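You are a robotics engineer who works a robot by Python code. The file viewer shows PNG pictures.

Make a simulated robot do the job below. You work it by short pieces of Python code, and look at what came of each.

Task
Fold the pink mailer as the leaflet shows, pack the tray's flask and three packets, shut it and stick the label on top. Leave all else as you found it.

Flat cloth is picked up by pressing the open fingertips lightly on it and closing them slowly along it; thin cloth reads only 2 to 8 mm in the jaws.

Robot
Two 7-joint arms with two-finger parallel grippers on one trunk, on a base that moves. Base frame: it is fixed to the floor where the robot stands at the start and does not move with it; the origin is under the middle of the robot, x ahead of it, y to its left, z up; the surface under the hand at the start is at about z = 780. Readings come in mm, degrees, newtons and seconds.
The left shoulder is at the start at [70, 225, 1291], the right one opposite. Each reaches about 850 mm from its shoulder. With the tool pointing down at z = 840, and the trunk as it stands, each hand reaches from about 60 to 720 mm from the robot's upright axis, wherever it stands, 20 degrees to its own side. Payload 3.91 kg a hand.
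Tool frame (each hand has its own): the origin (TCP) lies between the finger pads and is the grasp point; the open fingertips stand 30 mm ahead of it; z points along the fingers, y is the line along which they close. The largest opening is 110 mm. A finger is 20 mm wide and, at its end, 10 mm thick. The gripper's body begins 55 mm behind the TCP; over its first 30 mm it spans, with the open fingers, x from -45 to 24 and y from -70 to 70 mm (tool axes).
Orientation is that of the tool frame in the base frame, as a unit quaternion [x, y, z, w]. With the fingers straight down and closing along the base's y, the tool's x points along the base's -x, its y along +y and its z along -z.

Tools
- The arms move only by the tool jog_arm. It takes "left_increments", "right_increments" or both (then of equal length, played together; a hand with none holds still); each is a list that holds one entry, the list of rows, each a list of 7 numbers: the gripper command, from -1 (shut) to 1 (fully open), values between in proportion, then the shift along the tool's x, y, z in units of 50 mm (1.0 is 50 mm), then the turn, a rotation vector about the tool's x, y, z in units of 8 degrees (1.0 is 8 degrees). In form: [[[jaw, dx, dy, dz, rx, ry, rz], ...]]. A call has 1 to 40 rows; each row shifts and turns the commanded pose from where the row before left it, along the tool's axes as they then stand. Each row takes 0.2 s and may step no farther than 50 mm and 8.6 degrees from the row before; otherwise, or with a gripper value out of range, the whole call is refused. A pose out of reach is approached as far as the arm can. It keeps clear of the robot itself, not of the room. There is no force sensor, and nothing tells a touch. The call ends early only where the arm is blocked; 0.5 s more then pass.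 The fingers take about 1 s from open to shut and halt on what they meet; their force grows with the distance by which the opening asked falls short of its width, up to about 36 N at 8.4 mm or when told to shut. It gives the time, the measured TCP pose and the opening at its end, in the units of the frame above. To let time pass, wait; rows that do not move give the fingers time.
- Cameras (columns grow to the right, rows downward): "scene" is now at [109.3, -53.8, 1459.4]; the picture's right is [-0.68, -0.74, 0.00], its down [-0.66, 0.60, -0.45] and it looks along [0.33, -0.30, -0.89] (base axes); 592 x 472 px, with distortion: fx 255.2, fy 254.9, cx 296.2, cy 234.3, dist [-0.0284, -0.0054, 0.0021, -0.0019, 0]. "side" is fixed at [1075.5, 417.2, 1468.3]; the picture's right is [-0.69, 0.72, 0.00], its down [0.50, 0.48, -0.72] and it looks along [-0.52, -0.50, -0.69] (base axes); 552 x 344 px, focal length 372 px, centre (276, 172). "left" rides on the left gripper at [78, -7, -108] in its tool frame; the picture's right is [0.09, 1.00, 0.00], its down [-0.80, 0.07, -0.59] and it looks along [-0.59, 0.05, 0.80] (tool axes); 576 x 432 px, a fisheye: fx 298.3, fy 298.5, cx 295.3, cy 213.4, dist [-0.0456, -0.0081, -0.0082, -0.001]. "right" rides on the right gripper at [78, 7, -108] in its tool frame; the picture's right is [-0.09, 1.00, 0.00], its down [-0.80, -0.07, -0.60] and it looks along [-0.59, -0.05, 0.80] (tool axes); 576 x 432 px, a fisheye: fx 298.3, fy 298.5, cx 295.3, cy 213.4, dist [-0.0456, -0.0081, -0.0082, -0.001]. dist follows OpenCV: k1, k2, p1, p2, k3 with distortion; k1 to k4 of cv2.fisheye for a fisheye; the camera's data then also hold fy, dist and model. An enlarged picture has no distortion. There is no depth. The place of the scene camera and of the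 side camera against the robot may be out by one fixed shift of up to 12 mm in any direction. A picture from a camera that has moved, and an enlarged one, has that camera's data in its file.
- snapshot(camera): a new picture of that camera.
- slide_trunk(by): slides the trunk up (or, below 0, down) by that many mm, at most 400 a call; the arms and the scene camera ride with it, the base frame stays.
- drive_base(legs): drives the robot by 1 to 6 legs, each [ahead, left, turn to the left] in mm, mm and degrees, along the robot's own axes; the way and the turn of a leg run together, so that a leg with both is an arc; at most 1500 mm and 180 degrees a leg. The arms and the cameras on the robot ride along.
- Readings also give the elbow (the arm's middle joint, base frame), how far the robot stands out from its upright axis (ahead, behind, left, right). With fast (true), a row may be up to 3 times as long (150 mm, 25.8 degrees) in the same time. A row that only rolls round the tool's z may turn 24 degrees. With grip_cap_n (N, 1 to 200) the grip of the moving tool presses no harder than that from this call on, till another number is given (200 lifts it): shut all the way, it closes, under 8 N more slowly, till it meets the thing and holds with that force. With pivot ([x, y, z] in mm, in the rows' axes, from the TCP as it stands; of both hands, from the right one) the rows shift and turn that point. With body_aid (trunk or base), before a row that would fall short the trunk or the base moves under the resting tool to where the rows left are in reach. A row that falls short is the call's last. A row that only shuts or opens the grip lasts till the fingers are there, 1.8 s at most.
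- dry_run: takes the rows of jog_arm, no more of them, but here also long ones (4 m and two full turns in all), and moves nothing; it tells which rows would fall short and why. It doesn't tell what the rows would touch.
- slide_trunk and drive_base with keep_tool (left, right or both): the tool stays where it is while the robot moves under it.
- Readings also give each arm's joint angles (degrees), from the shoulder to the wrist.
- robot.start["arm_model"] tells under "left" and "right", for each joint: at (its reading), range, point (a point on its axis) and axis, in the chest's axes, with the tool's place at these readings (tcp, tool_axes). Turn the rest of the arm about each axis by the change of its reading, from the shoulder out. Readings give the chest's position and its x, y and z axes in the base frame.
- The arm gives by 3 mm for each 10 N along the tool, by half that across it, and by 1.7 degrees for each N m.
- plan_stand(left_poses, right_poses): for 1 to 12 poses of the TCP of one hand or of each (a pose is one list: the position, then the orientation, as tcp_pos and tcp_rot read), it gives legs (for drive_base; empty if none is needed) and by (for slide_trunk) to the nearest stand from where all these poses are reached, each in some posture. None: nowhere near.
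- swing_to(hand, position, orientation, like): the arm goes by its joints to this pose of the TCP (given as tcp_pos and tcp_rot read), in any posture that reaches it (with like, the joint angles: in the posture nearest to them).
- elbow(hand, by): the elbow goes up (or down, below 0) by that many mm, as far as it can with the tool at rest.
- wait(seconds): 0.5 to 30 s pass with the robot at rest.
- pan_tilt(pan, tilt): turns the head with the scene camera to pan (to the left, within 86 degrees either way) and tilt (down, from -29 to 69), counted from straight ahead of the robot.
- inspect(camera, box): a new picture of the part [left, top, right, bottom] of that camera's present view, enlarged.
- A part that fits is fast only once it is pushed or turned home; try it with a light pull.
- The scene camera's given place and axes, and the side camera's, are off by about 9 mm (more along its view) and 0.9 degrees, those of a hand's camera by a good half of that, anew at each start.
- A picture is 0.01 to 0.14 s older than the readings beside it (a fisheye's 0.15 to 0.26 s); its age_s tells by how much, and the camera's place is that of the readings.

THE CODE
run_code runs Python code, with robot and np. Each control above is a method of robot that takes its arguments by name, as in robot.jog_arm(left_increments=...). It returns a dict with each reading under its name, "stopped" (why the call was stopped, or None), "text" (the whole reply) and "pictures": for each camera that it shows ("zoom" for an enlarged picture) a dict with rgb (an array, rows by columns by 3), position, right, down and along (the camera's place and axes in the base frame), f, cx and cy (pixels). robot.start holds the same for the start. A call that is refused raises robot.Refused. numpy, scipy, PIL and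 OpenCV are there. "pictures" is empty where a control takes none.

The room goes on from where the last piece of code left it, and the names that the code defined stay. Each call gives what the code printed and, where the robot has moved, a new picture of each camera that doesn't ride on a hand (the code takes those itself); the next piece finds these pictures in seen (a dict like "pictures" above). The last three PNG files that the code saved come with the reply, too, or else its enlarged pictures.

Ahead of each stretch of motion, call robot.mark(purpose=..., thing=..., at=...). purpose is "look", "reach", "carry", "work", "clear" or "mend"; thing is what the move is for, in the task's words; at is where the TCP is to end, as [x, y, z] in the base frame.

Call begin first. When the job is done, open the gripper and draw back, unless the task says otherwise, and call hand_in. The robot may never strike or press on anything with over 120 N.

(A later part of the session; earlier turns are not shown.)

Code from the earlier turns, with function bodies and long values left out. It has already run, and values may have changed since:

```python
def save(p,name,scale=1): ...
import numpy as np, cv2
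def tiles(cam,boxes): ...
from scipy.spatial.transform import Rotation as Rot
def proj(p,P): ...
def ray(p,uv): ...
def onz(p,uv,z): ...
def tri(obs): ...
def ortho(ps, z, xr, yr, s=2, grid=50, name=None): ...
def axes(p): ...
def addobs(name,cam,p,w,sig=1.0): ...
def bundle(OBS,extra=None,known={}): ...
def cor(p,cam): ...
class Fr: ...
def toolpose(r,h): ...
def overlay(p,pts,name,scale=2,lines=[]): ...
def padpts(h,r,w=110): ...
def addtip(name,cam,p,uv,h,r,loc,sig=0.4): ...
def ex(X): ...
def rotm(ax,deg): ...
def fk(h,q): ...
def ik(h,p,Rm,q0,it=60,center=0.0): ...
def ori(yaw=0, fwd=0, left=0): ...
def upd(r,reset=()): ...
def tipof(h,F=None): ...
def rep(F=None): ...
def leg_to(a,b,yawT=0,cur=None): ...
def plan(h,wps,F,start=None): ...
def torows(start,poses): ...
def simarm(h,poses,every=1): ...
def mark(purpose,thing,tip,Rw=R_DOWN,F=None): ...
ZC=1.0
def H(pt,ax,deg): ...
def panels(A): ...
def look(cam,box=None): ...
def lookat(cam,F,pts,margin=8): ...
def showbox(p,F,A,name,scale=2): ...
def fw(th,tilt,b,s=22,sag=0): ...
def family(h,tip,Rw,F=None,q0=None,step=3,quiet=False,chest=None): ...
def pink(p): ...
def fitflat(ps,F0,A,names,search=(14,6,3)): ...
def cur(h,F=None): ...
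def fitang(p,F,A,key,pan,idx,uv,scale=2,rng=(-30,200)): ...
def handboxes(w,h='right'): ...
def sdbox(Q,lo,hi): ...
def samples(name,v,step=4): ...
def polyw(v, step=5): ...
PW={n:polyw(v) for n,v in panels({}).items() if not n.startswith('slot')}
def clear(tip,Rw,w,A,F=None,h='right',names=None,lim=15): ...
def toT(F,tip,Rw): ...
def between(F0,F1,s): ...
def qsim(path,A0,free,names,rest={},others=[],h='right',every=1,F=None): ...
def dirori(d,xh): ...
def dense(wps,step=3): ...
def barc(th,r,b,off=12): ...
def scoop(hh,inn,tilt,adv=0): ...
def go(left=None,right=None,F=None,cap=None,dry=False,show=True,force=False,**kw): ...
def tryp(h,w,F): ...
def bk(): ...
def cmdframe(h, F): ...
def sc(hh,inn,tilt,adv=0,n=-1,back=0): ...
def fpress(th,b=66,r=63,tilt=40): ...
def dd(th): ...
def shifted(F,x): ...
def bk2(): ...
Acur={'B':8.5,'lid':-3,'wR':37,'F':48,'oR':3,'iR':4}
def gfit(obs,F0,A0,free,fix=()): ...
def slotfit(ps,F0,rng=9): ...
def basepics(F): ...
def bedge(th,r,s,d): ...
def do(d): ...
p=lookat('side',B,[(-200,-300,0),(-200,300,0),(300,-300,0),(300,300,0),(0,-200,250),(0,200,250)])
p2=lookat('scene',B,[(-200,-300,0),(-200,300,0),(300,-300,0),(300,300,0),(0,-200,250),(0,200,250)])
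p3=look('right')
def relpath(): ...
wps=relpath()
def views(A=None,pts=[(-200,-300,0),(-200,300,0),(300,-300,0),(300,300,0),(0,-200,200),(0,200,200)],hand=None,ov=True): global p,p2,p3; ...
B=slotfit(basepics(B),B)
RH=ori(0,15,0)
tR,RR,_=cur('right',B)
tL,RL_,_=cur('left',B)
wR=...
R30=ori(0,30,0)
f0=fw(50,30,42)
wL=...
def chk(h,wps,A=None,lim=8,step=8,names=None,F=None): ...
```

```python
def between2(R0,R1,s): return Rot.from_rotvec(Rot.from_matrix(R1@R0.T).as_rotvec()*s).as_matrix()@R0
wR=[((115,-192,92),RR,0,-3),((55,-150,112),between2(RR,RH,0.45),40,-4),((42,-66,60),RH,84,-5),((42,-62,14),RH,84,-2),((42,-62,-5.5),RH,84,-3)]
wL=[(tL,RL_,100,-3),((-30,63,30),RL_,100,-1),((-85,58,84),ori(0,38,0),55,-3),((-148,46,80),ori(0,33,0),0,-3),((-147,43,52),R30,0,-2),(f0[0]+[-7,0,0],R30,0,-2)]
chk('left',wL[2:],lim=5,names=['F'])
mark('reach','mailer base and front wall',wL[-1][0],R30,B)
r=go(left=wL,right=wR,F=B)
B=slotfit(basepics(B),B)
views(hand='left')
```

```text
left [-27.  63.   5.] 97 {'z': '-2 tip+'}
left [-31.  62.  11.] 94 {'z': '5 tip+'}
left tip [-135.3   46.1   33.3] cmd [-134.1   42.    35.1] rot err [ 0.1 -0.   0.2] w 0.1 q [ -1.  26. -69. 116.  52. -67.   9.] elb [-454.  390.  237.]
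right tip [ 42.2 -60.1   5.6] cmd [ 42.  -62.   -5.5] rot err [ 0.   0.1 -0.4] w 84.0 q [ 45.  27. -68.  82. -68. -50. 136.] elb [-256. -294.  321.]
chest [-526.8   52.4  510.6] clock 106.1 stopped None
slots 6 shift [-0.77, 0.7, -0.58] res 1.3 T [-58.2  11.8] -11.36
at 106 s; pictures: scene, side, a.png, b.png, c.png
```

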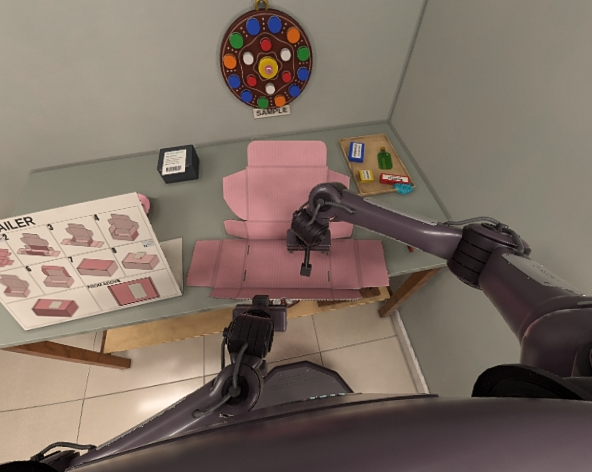

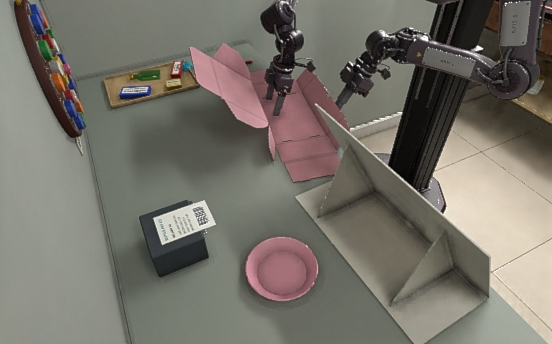

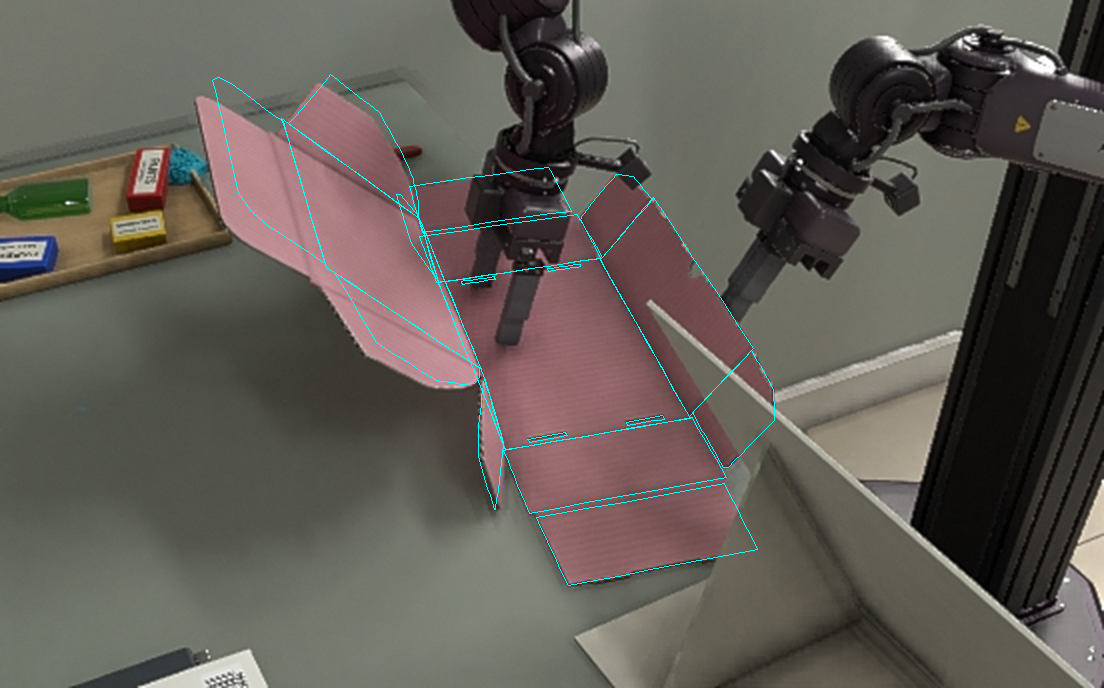

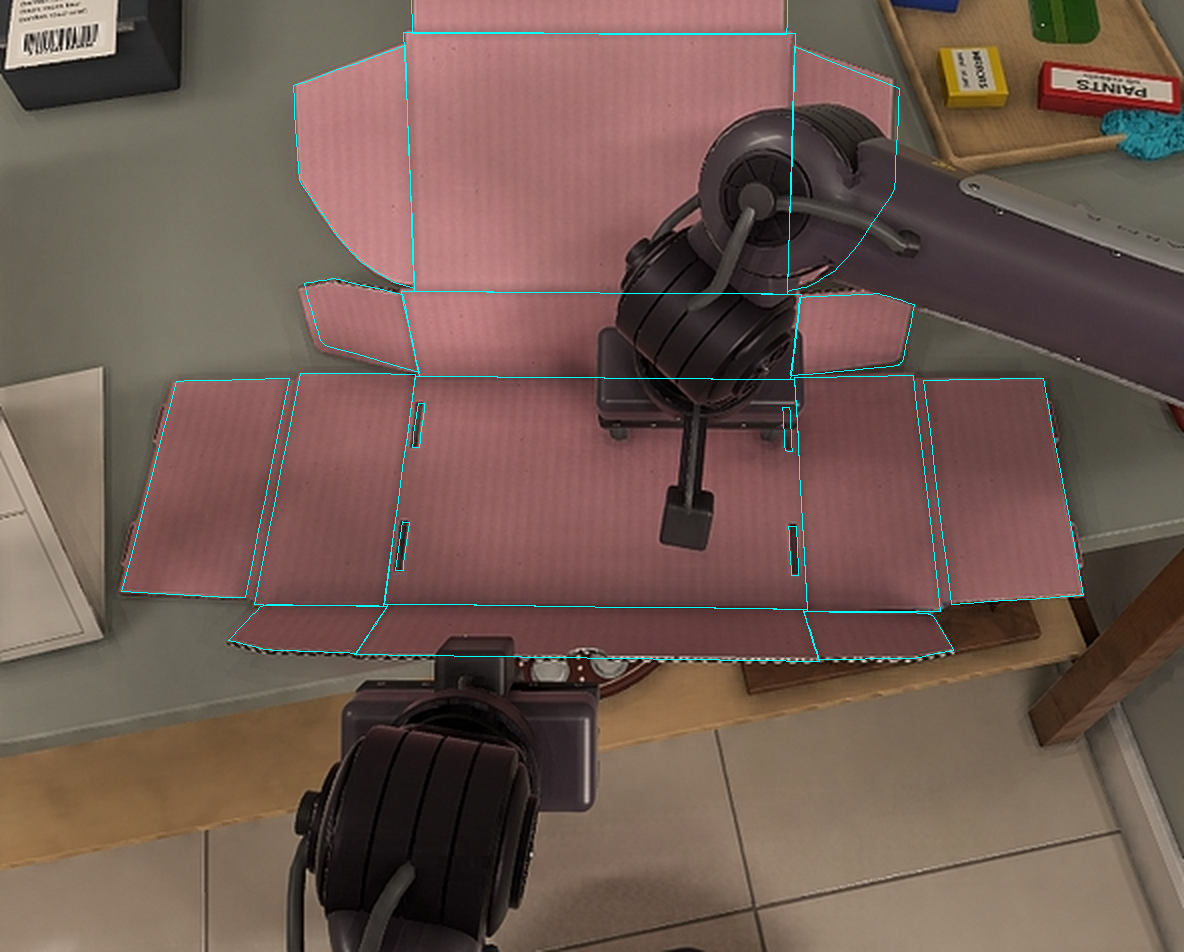

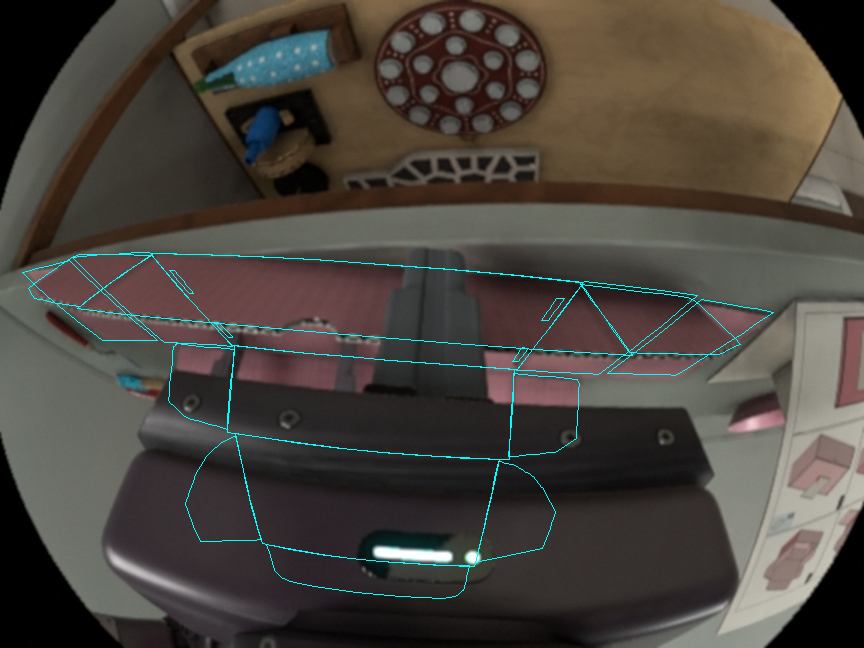

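```python
def masks(p):
    im=p['rgb'].astype(float); R_,G_,B_=im[...,0],im[...,1],im[...,2]
    pink=(R_-G_>0.2*R_)&(R_>60)&(B_>0.85*G_)
    bg=(R_-G_<0.07*R_)&(G_>62)&(G_>B_*0.98)&(G_<165)
    return pink,bg
def sil(pc,A,shape):
    m=np.zeros(shape,np.uint8)
    for n,v in panels(A).items():
        if n.startswith('slot'): continue
        cv2.fillPoly(m,[np.round((proj(pc,v)-0.5)*16).astype(np.int32)],255,cv2.LINE_AA,4)
    return m/255.
def silfit(ps,A,keys,F=None,steps=(4,2,1,0.5)):
    F=F or B; A=dict(A); D=[(F.cam(q),)+masks(q) for q in ps]
    def cost(A):
        c=0
        for pc,pk,bg in D:
            m=sil(pc,A,pk.shape); c+=((1-m)*pk).sum()+(m*bg).sum()
        return c
    c0=cost(A)
    for st in steps:
        for rep_ in range(12):
            imp=False
            moves=[{k:s*st} for k in keys for s in(1,-1)]
            if 'B' in keys and 'lid' in keys: moves+=[{'B':st,'lid':-st},{'B':-st,'lid':st}]
            for mv in moves:
                A2=dict(A)
                for k,d in mv.items(): A2[k]=A2.get(k,0)+d
                c=cost(A2)
                if c<c0-0.5: A,c0,imp=A2,c,True
            if not imp: break
    print({k:A.get(k,0) for k in keys},round(c0)); return A
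Acur=silfit([p,p2],Acur,['B','lid','eBR','eBL','wR','wL','tuck','F'])
showbox(p,B,Acur,'a.png',2); showbox(p2,B,Acur,'b.png',2)
```

```text
{'B': 75, 'lid': -34, 'eBR': -11, 'eBL': -14.5, 'wR': 37, 'wL': 3, 'tuck': -1, 'F': 50.5} 10237
at 106 s; pictures: a.png, b.png
```

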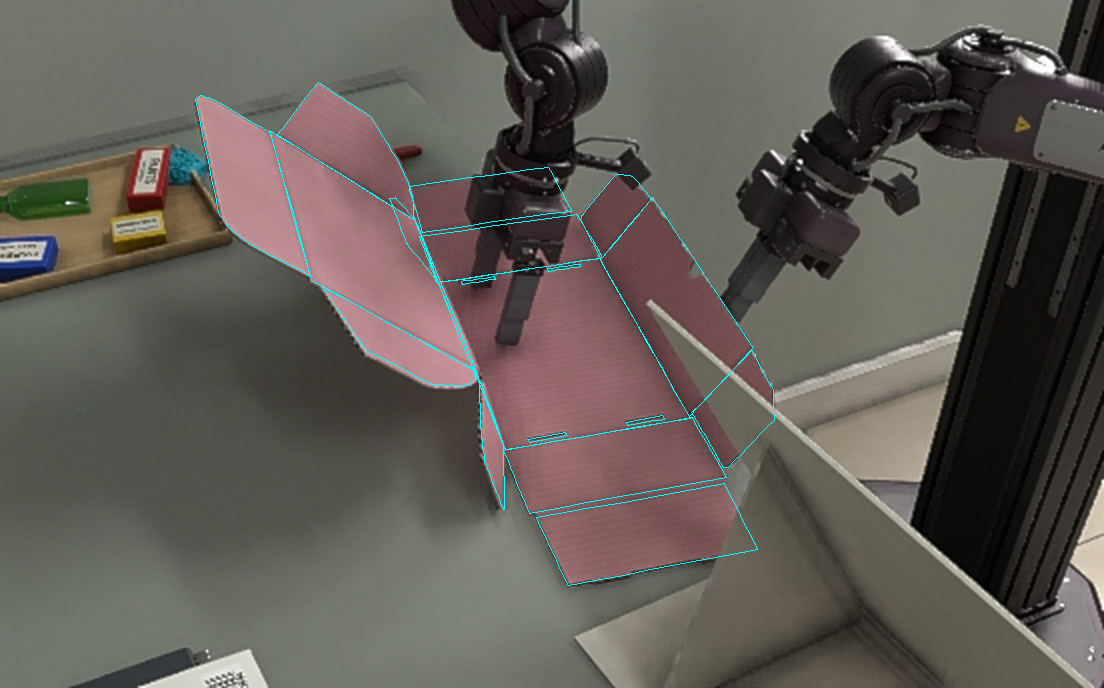

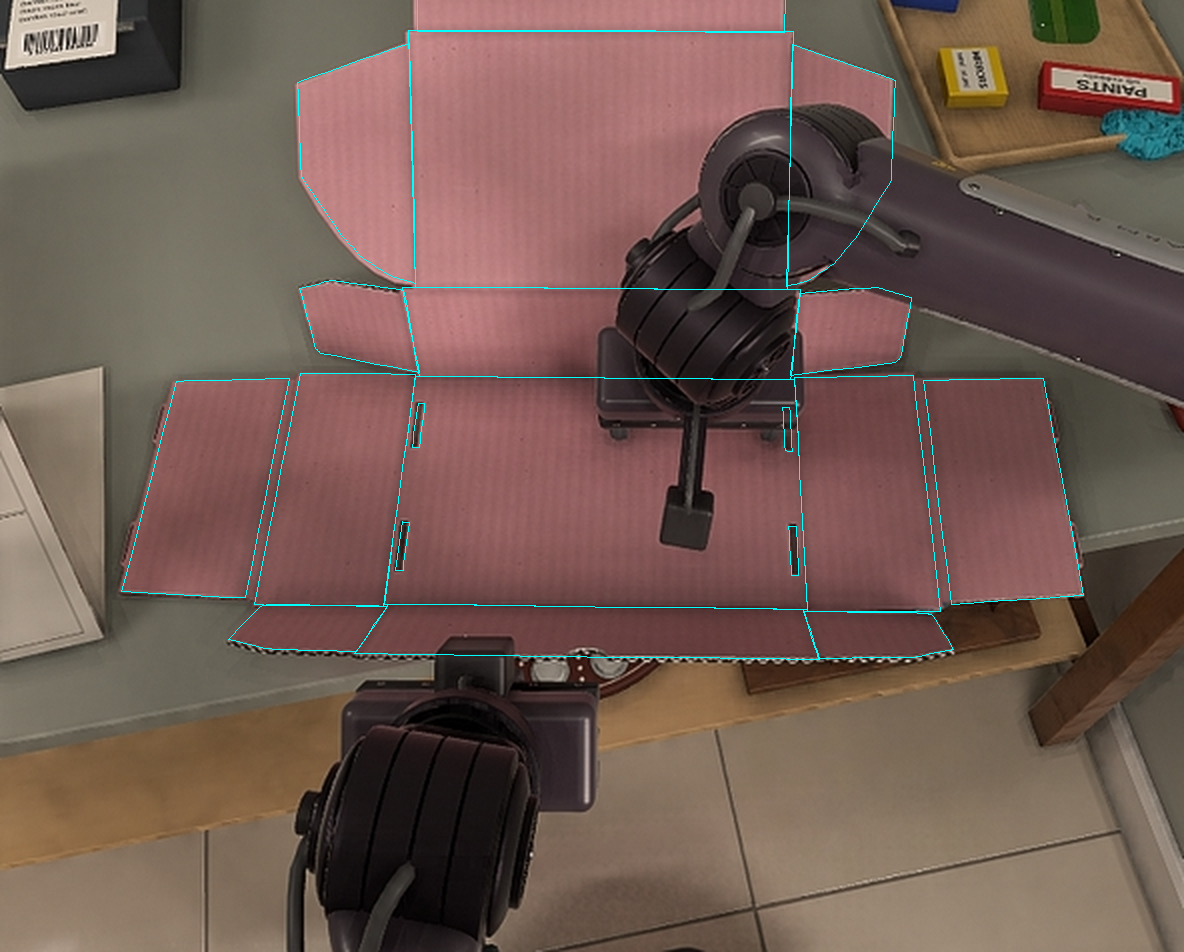

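```python
wps=[(fw(th,30,42,s)[0],R30,0,-1) for th,s in[(52,20),(62,19),(73,17),(84,16),(95,15),(106,15),(116,15),(125,15),(132,15),(138,15)]]
mark('work','mailer front wall',wps[-1][0],R30,B)
r=go(left=wps,F=B)
Acur['F']=138
views(hand='left',pts=[(-180,-300,0),(-180,300,0),(150,-300,0),(150,300,0),(0,-200,120),(0,200,120)])
```

```text
left tip [-43.8  43.2  39. ] cmd [-42.4  42.   38.4] rot err [ 0.   0.  -0.2] w 0.1 q [ -1.  13. -50. 106.  33. -68.   8.] elb [-451.  328.  217.]
right tip [ 43.7 -60.2   5.6] cmd [ 43.4 -62.3  -5.5] rot err [-0.1  0.1 -0.2] w 84.0 q [ 45.  27. -68.  82. -68. -50. 136.] elb [-256. -294.  321.]
chest [-527.5   51.7  510.3] clock 108.6 stopped None
at 111 s; pictures: scene, side, a.png, b.png, c.png
```

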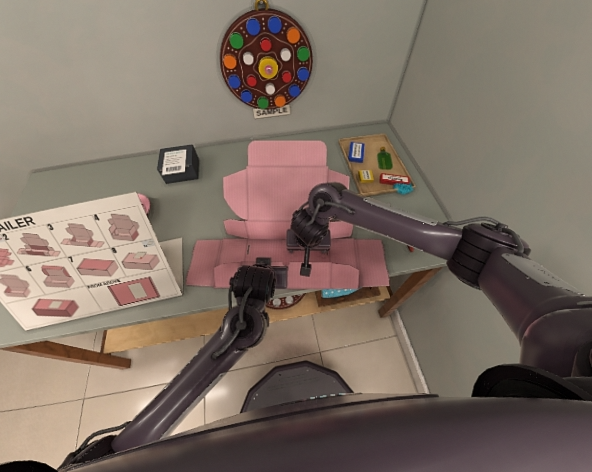

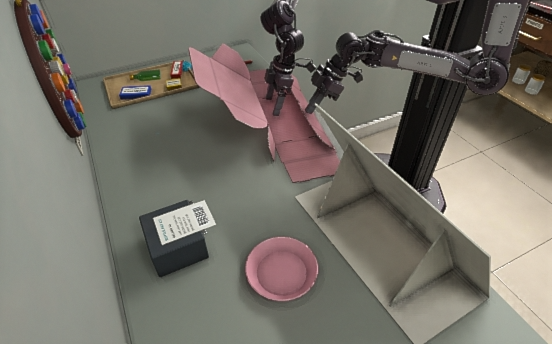

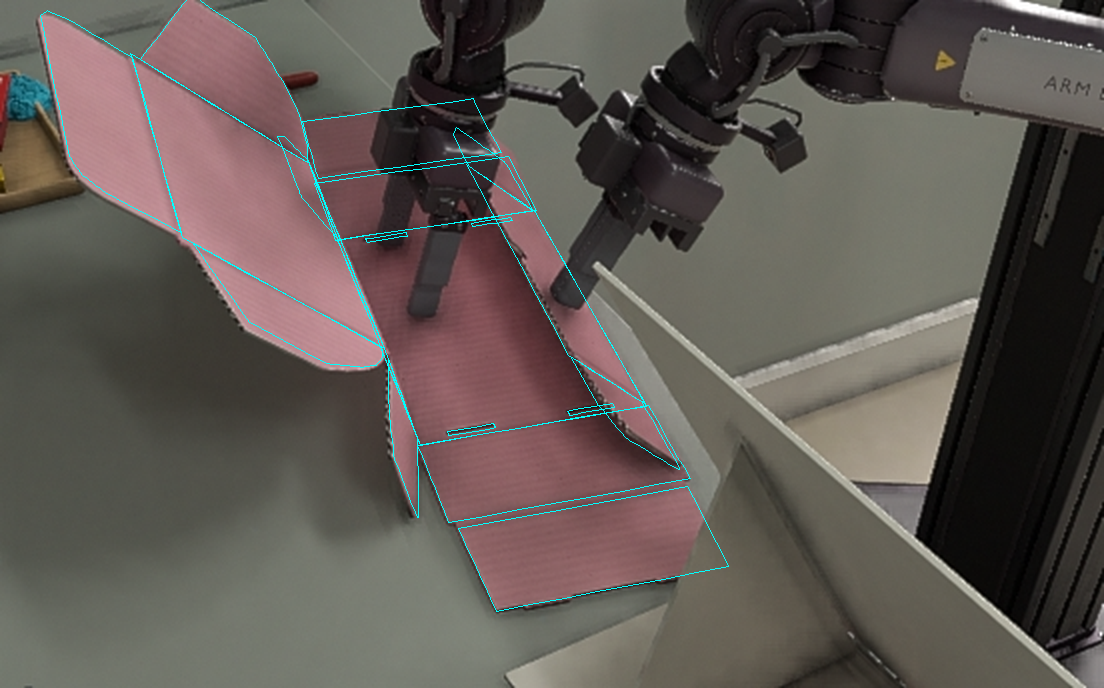

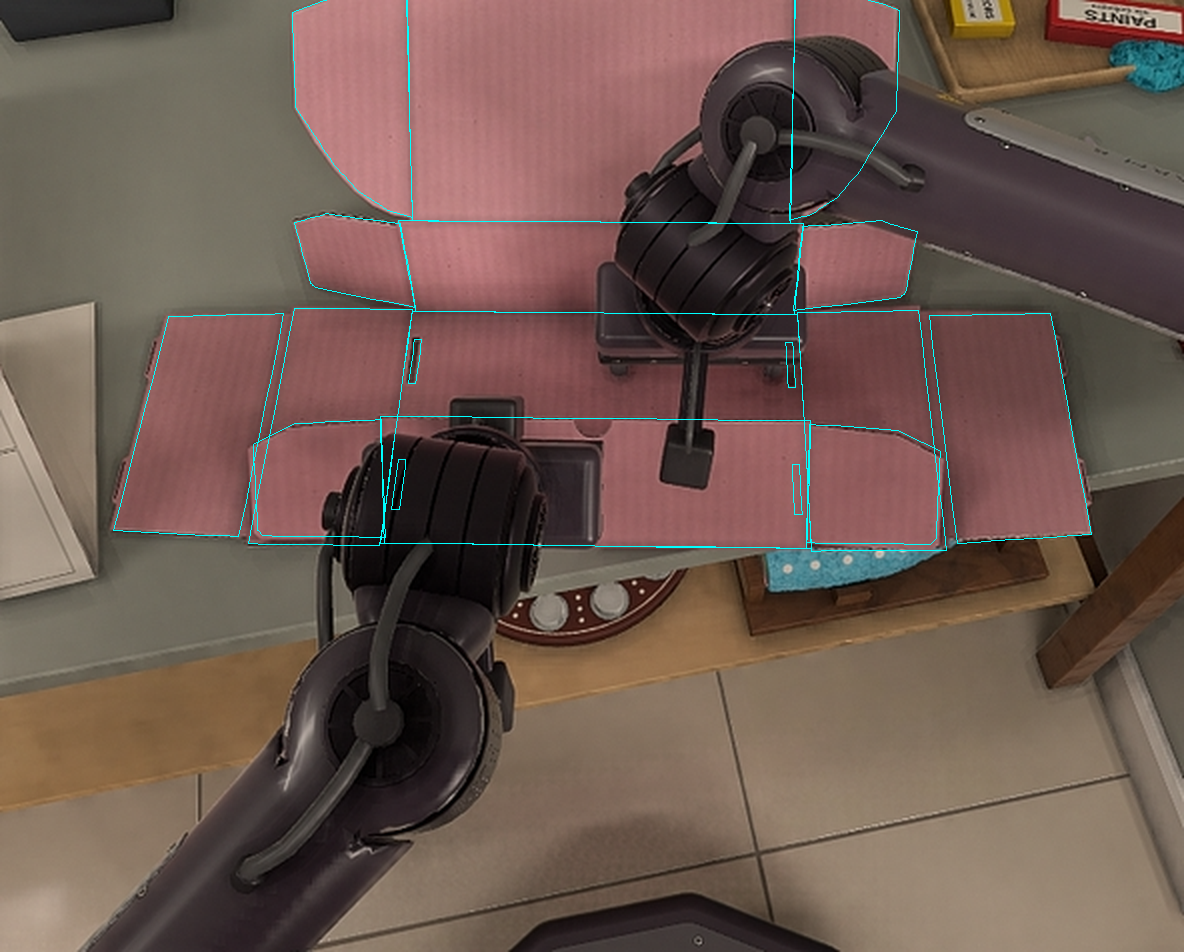

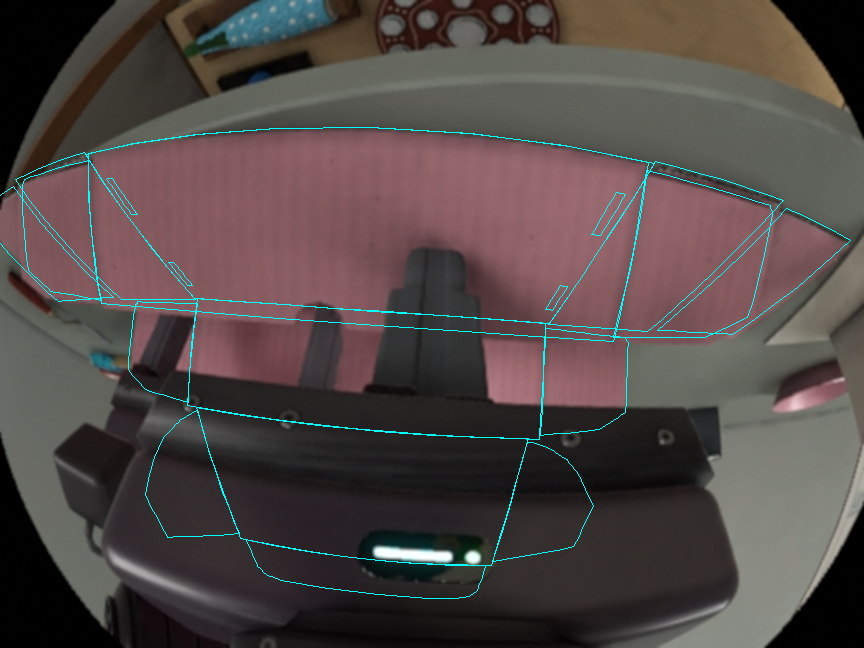

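```python
def dev(h,F=None):
    F=F or B; return tipof(h,F)-cur(h,F)[0]
d0=dev('left')
for th in(143,147):
    r=go(left=[(fw(th,30,42,15)[0],R30,0,-1)],F=B,show=False)
    d=dev('left')-d0; print(th,tipof('left',B),d)
    if np.linalg.norm(d)>2.5: break
Acur['F']=th-2
views(hand='left',pts=[(-180,-300,0),(-180,300,0),(150,-300,0),(150,300,0),(0,-200,120),(0,200,120)])
```

```text
143 [-41.7  44.5  37.2] [-1.4  1.2  2.3]
at 112 s; pictures: scene, side, a.png, b.png, c.png
```

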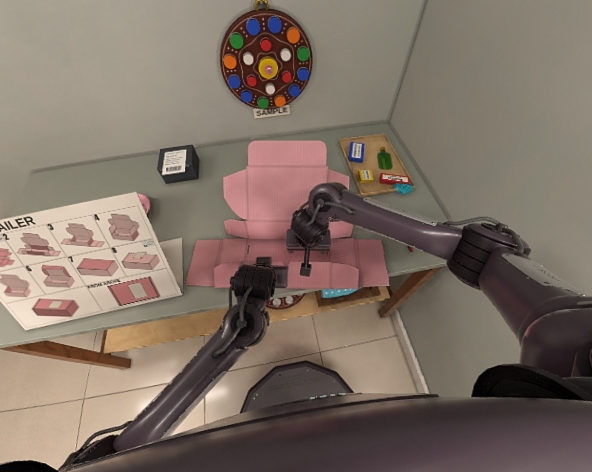

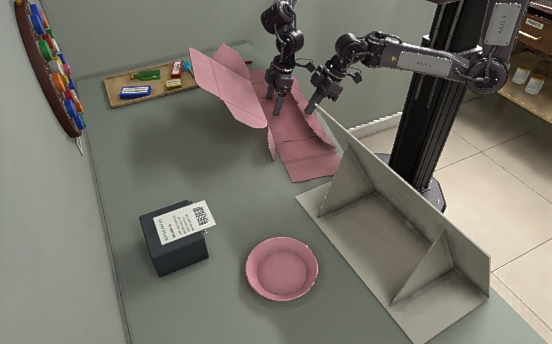

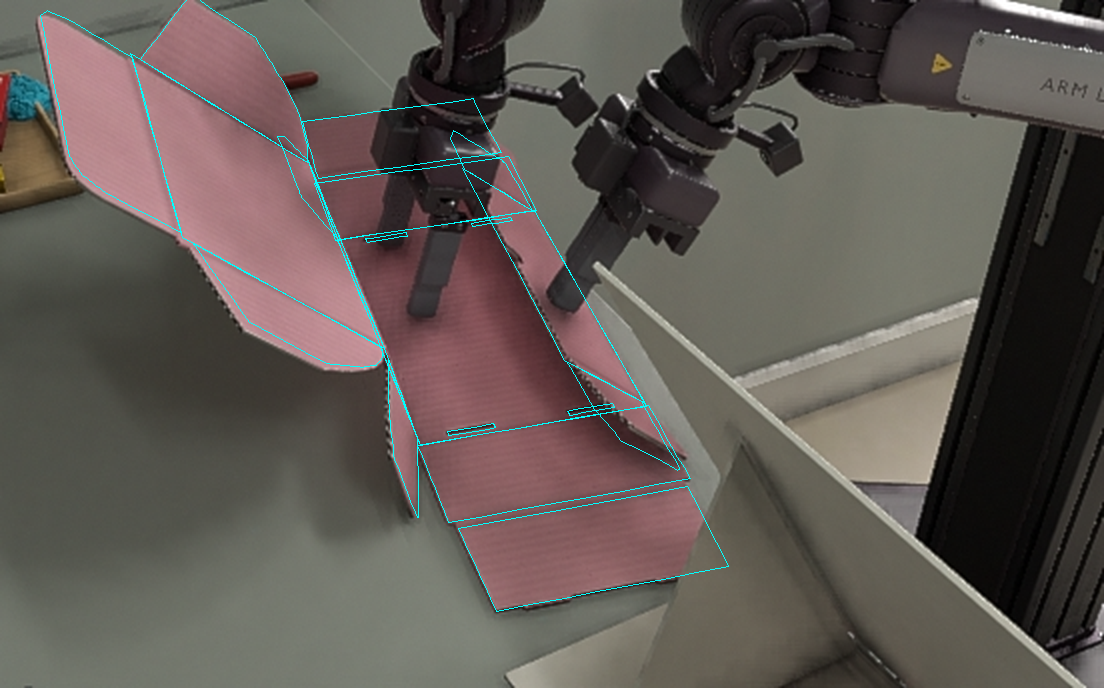

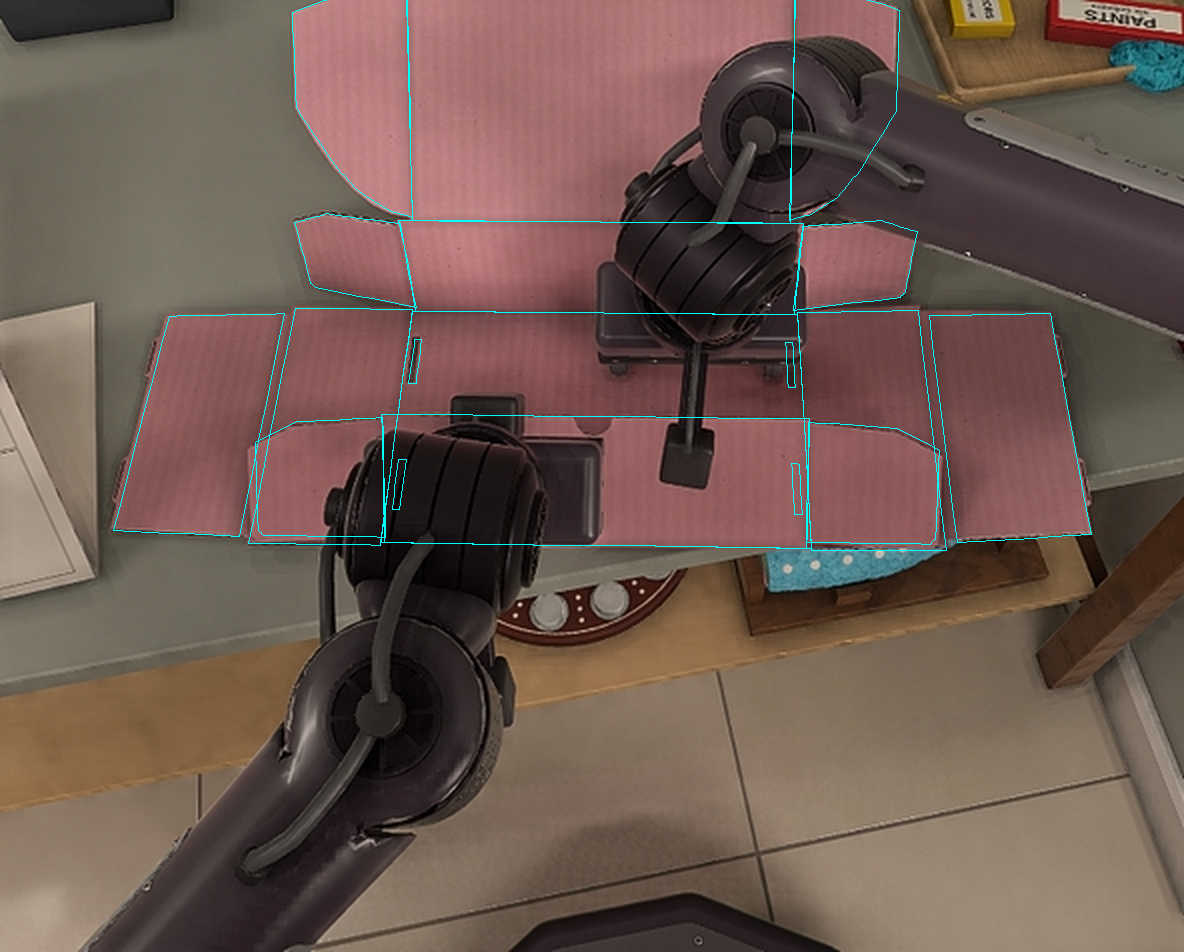

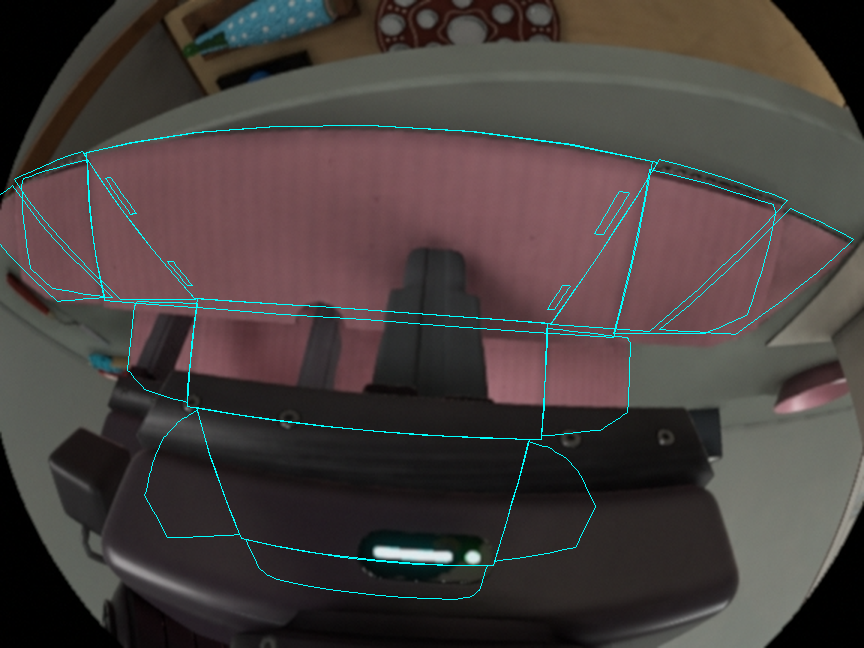

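```python
wps=[(fw(th,30,b,15)[0],R30,0,-1) for th,b in[(132,42),(121,42),(110,42),(99,43),(88,48),(77,62),(66,85),(60,110)]]
mark('clear','mailer front wall',wps[-1][0],R30,B)
r=go(left=wps,F=B)
Acur['F']=75
PT=[(-180,-300,0),(-180,300,0),(150,-300,0),(150,300,0),(0,-200,120),(0,200,120)]
B=slotfit(basepics(B),B)
views(hand='left',pts=PT)
```

```text
left tip [-122.6  112.7   48.6] cmd [-119.7  110.    49.1] rot err [ 0.2 -0.1 -0.2] w 0.1 q [-20.  26. -39. 123.  25. -65.  10.] elb [-535.  397.  242.]
right tip [ 44.  -60.1   5.6] cmd [ 43.4 -62.3  -5.5] rot err [-0.1  0.1 -0.2] w 84.0 q [ 45.  27. -68.  82. -68. -50. 136.] elb [-256. -294.  321.]
chest [-527.2   51.9  510.3] clock 114.5 stopped None
slots 5 shift [1.2, 0.68, 0.03] res 0.8 T [-56.9  12.3] -11.33
at 114 s; pictures: scene, side, a.png, b.png, c.png
```

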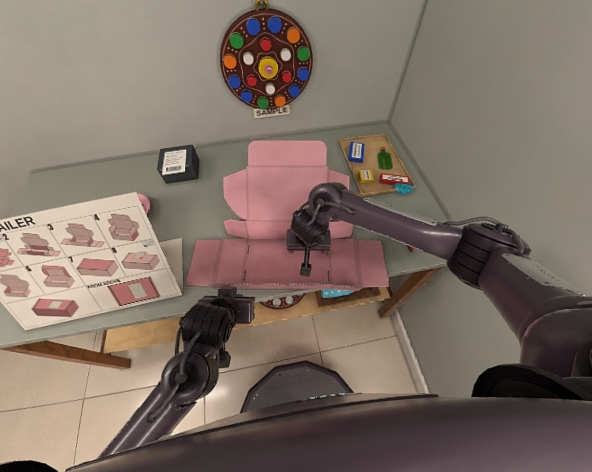

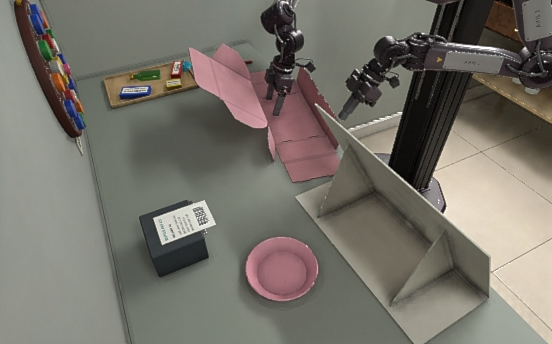

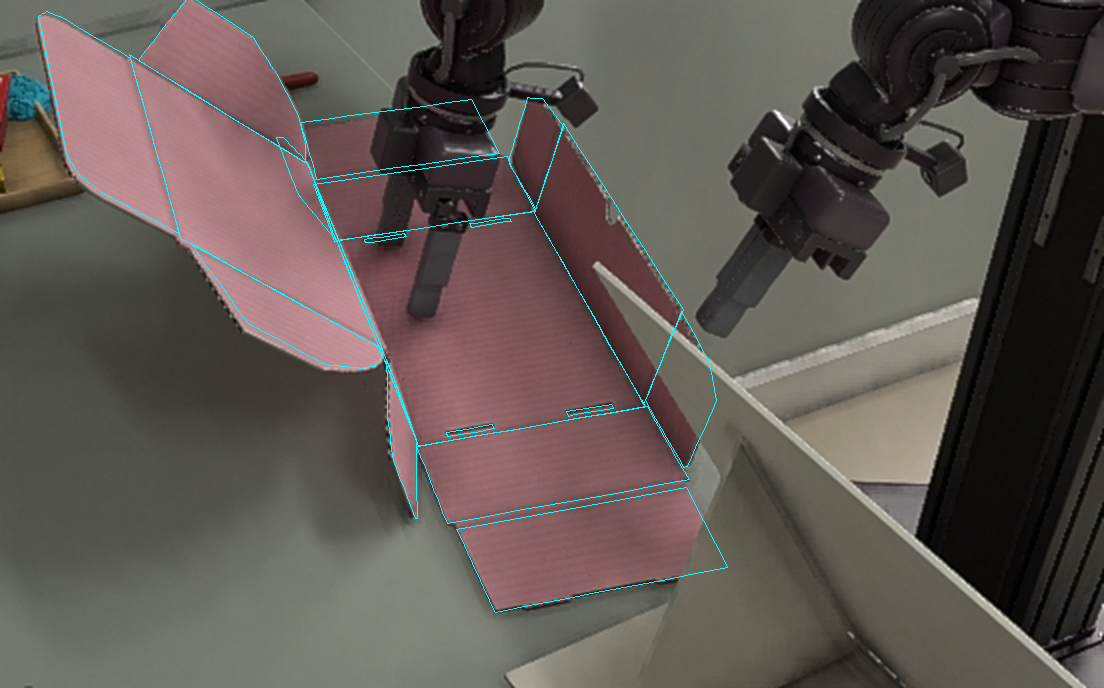

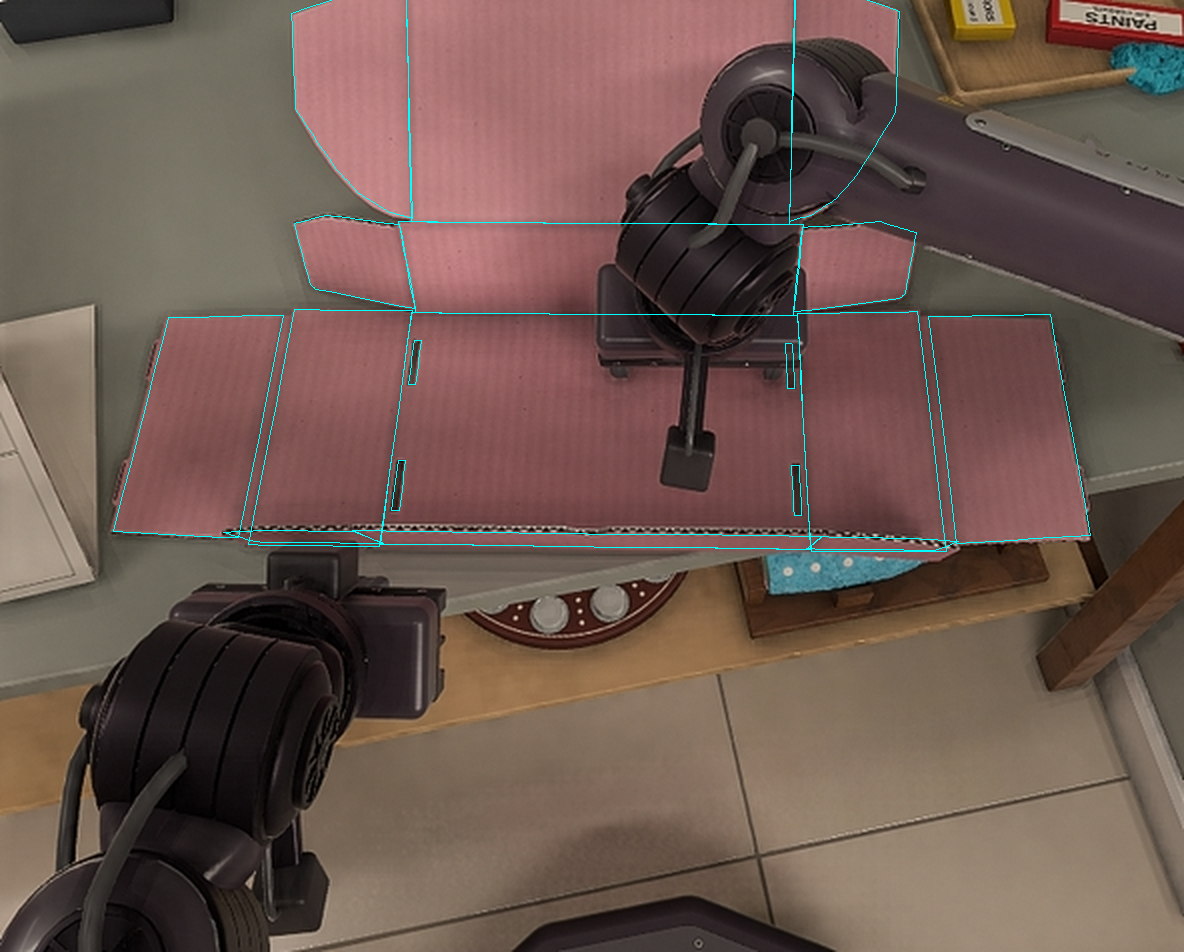

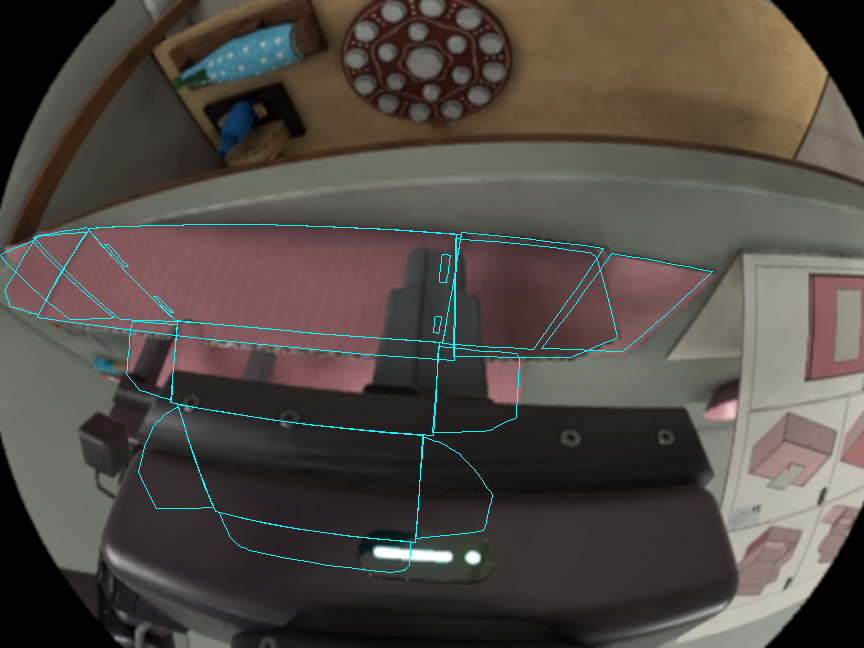

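```python
Acur=silfit([p,p2,p3],Acur,['B','lid','eBR','eBL','F','eFL','eFR'])
def earfr(key,A):
    s=1 if key[2]=='L' else -1; k=-1 if key[1]=='F' else 1; t=np.radians(A[key[1]])
    return np.array([k*79,s*123,ZC]),np.array([k*np.cos(t),0,np.sin(t)]),np.array([0,s,0.]),np.array([-k*np.sin(t),0,np.cos(t)])
def earpt(key,e,r,h,Rw,A,hand,gap=0):
    hp,u,eo,ni=earfr(key,A); t=np.radians(e); d=np.cos(t)*eo+np.sin(t)*ni; m=np.sin(t)*eo-np.cos(t)*ni
    A2=dict(A); A2[key]=e; pts=PW[key]@panels(A2)[key]; hb=handboxes(0,hand)
    for o in np.arange(45,0,-0.25):
        tip=hp+h*u+r*d+o*m; Q=(pts-(tip-30*Rw[:,2]))@Rw
        if min(sdbox(Q,*hb[k]).min() for k in('tip+','tip-','fin+','fin-'))-1.25<=gap: break
    return tip
Ae=dict(Acur)
seq=[(0,45,ori(0,26,0),4),(14,45,ori(0,24,-2),0),(30,43,ori(0,22,-4),0),(46,41,ori(0,20,-6),0),(62,39,ori(0,18,-8),0),(78,37,ori(0,16,-10),0),(94,35,ori(0,14,-12),0),(110,32,ori(0,12,-12),0),(124,29,ori(0,11,-12),0),(136,26,ori(0,10,-12),0),(146,23,ori(0,10,-12),0)]
wps=[(earpt('eFL',e,54,h,Rw,Ae,'left',g),Rw,0,-1) for e,h,Rw,g in seq]
wps[0]=wps[0][:3]+(-3,)
for (e,h,Rw,g),w_ in zip(seq,wps):
    A2=dict(Ae); A2['eFL']=e; print(e,w_[0].round(1),clear(w_[0],Rw,0,A2,B,'left',lim=12))
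_=go(left=wps,F=B,dry=True)
```

```text
{'B': 74.5, 'lid': -34.0, 'eBR': -9.0, 'eBL': -13.5, 'F': 78, 'eFL': 2, 'eFR': -4} 16532
0 [-102.8  177.    41.9] {'eFL': '4 tip+'}
14 [-87.7 178.5  45.2] {'eFL': '-0 tip-'}
30 [-73.6 176.9  46.1] {'eFL': '-0 tip-'}
46 [-59.6 171.1  47. ] {'eFL': '-0 tip-'}
62 [-47.  160.9  47.7] {'eFL': '-0 fin-'}
78 [-37.6 146.5  47.6] {'eFL': '-0 fin-'}
94 [-32.8 130.7  46.6] {'eFL': '-0 tip-'}
110 [-31.6 117.   43.8] {'eFL': '-0 fin-'}
124 [-33.2 105.   40.4] {'eFL': '-0 tip-'}
136 [-37.7  94.1  36.4] {'eFL': '-0 tip-'}
146 [-43.1  85.9  32.1] {'eFL': '-0 tip-'}
13 rows; every row is in reach
left max ik err 0.0 end q [ -5. -12.  -9. 101. -13. -88.   9.] elb [-466.  217.  216.]
at 114 s; pictures: scene, side
```

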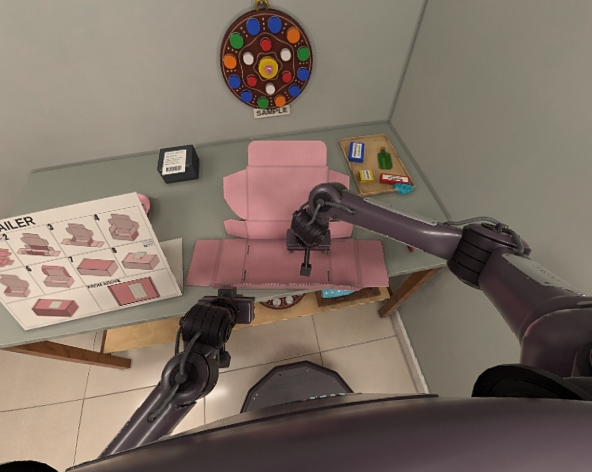

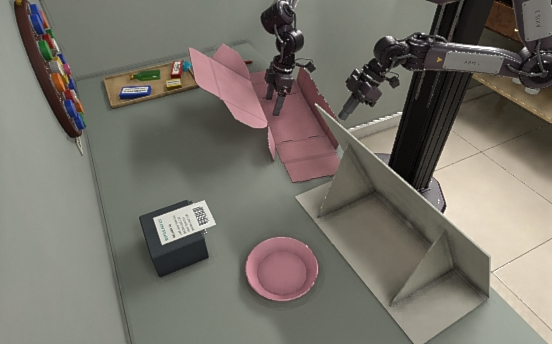

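```python
seq=[(2,45,ori(0,27,0),5),(16,45,ori(0,25,-2),0),(31,43,ori(0,23,-4),0),(46,41,ori(0,21,-5),0),(62,39,ori(0,19,-7),0),(78,37,ori(0,17,-8),0),(94,35,ori(0,15,-9),0),(110,32,ori(0,13,-10),0),(124,28,ori(0,12,-10),0),(136,24,ori(0,12,-10),0),(146,20,ori(0,12,-10),0)]
wps=[(earpt('eFL',e,54,h,Rw,Ae,'left',g)+[1,-2,0],Rw,0,-1) for e,h,Rw,g in seq]
wps[0]=wps[0][:3]+(-3,)
mark('work','mailer left front ear',wps[-1][0],wps[-1][1],B)
r=go(left=wps,F=B)
Acur['eFL']=146
views(hand='left',pts=PT)
```

```text
left tip [-41.1  86.4  28.6] cmd [-41.1  84.2  29.3] rot err [ 0.3 -0.3 -0.2] w 0.1 q [ -0.  -5.  -7.  97. -54. -84.  51.] elb [-438.  247.  214.]
right tip [ 43.1 -59.7   5.5] cmd [ 42.2 -63.   -5.5] rot err [-0.1  0.1 -0.2] w 84.0 q [ 45.  27. -68.  82. -68. -50. 136.] elb [-256. -294.  321.]
chest [-526.2   51.   509.7] clock 118.1 stopped None
at 118 s; pictures: scene, side, a.png, b.png, c.png
```

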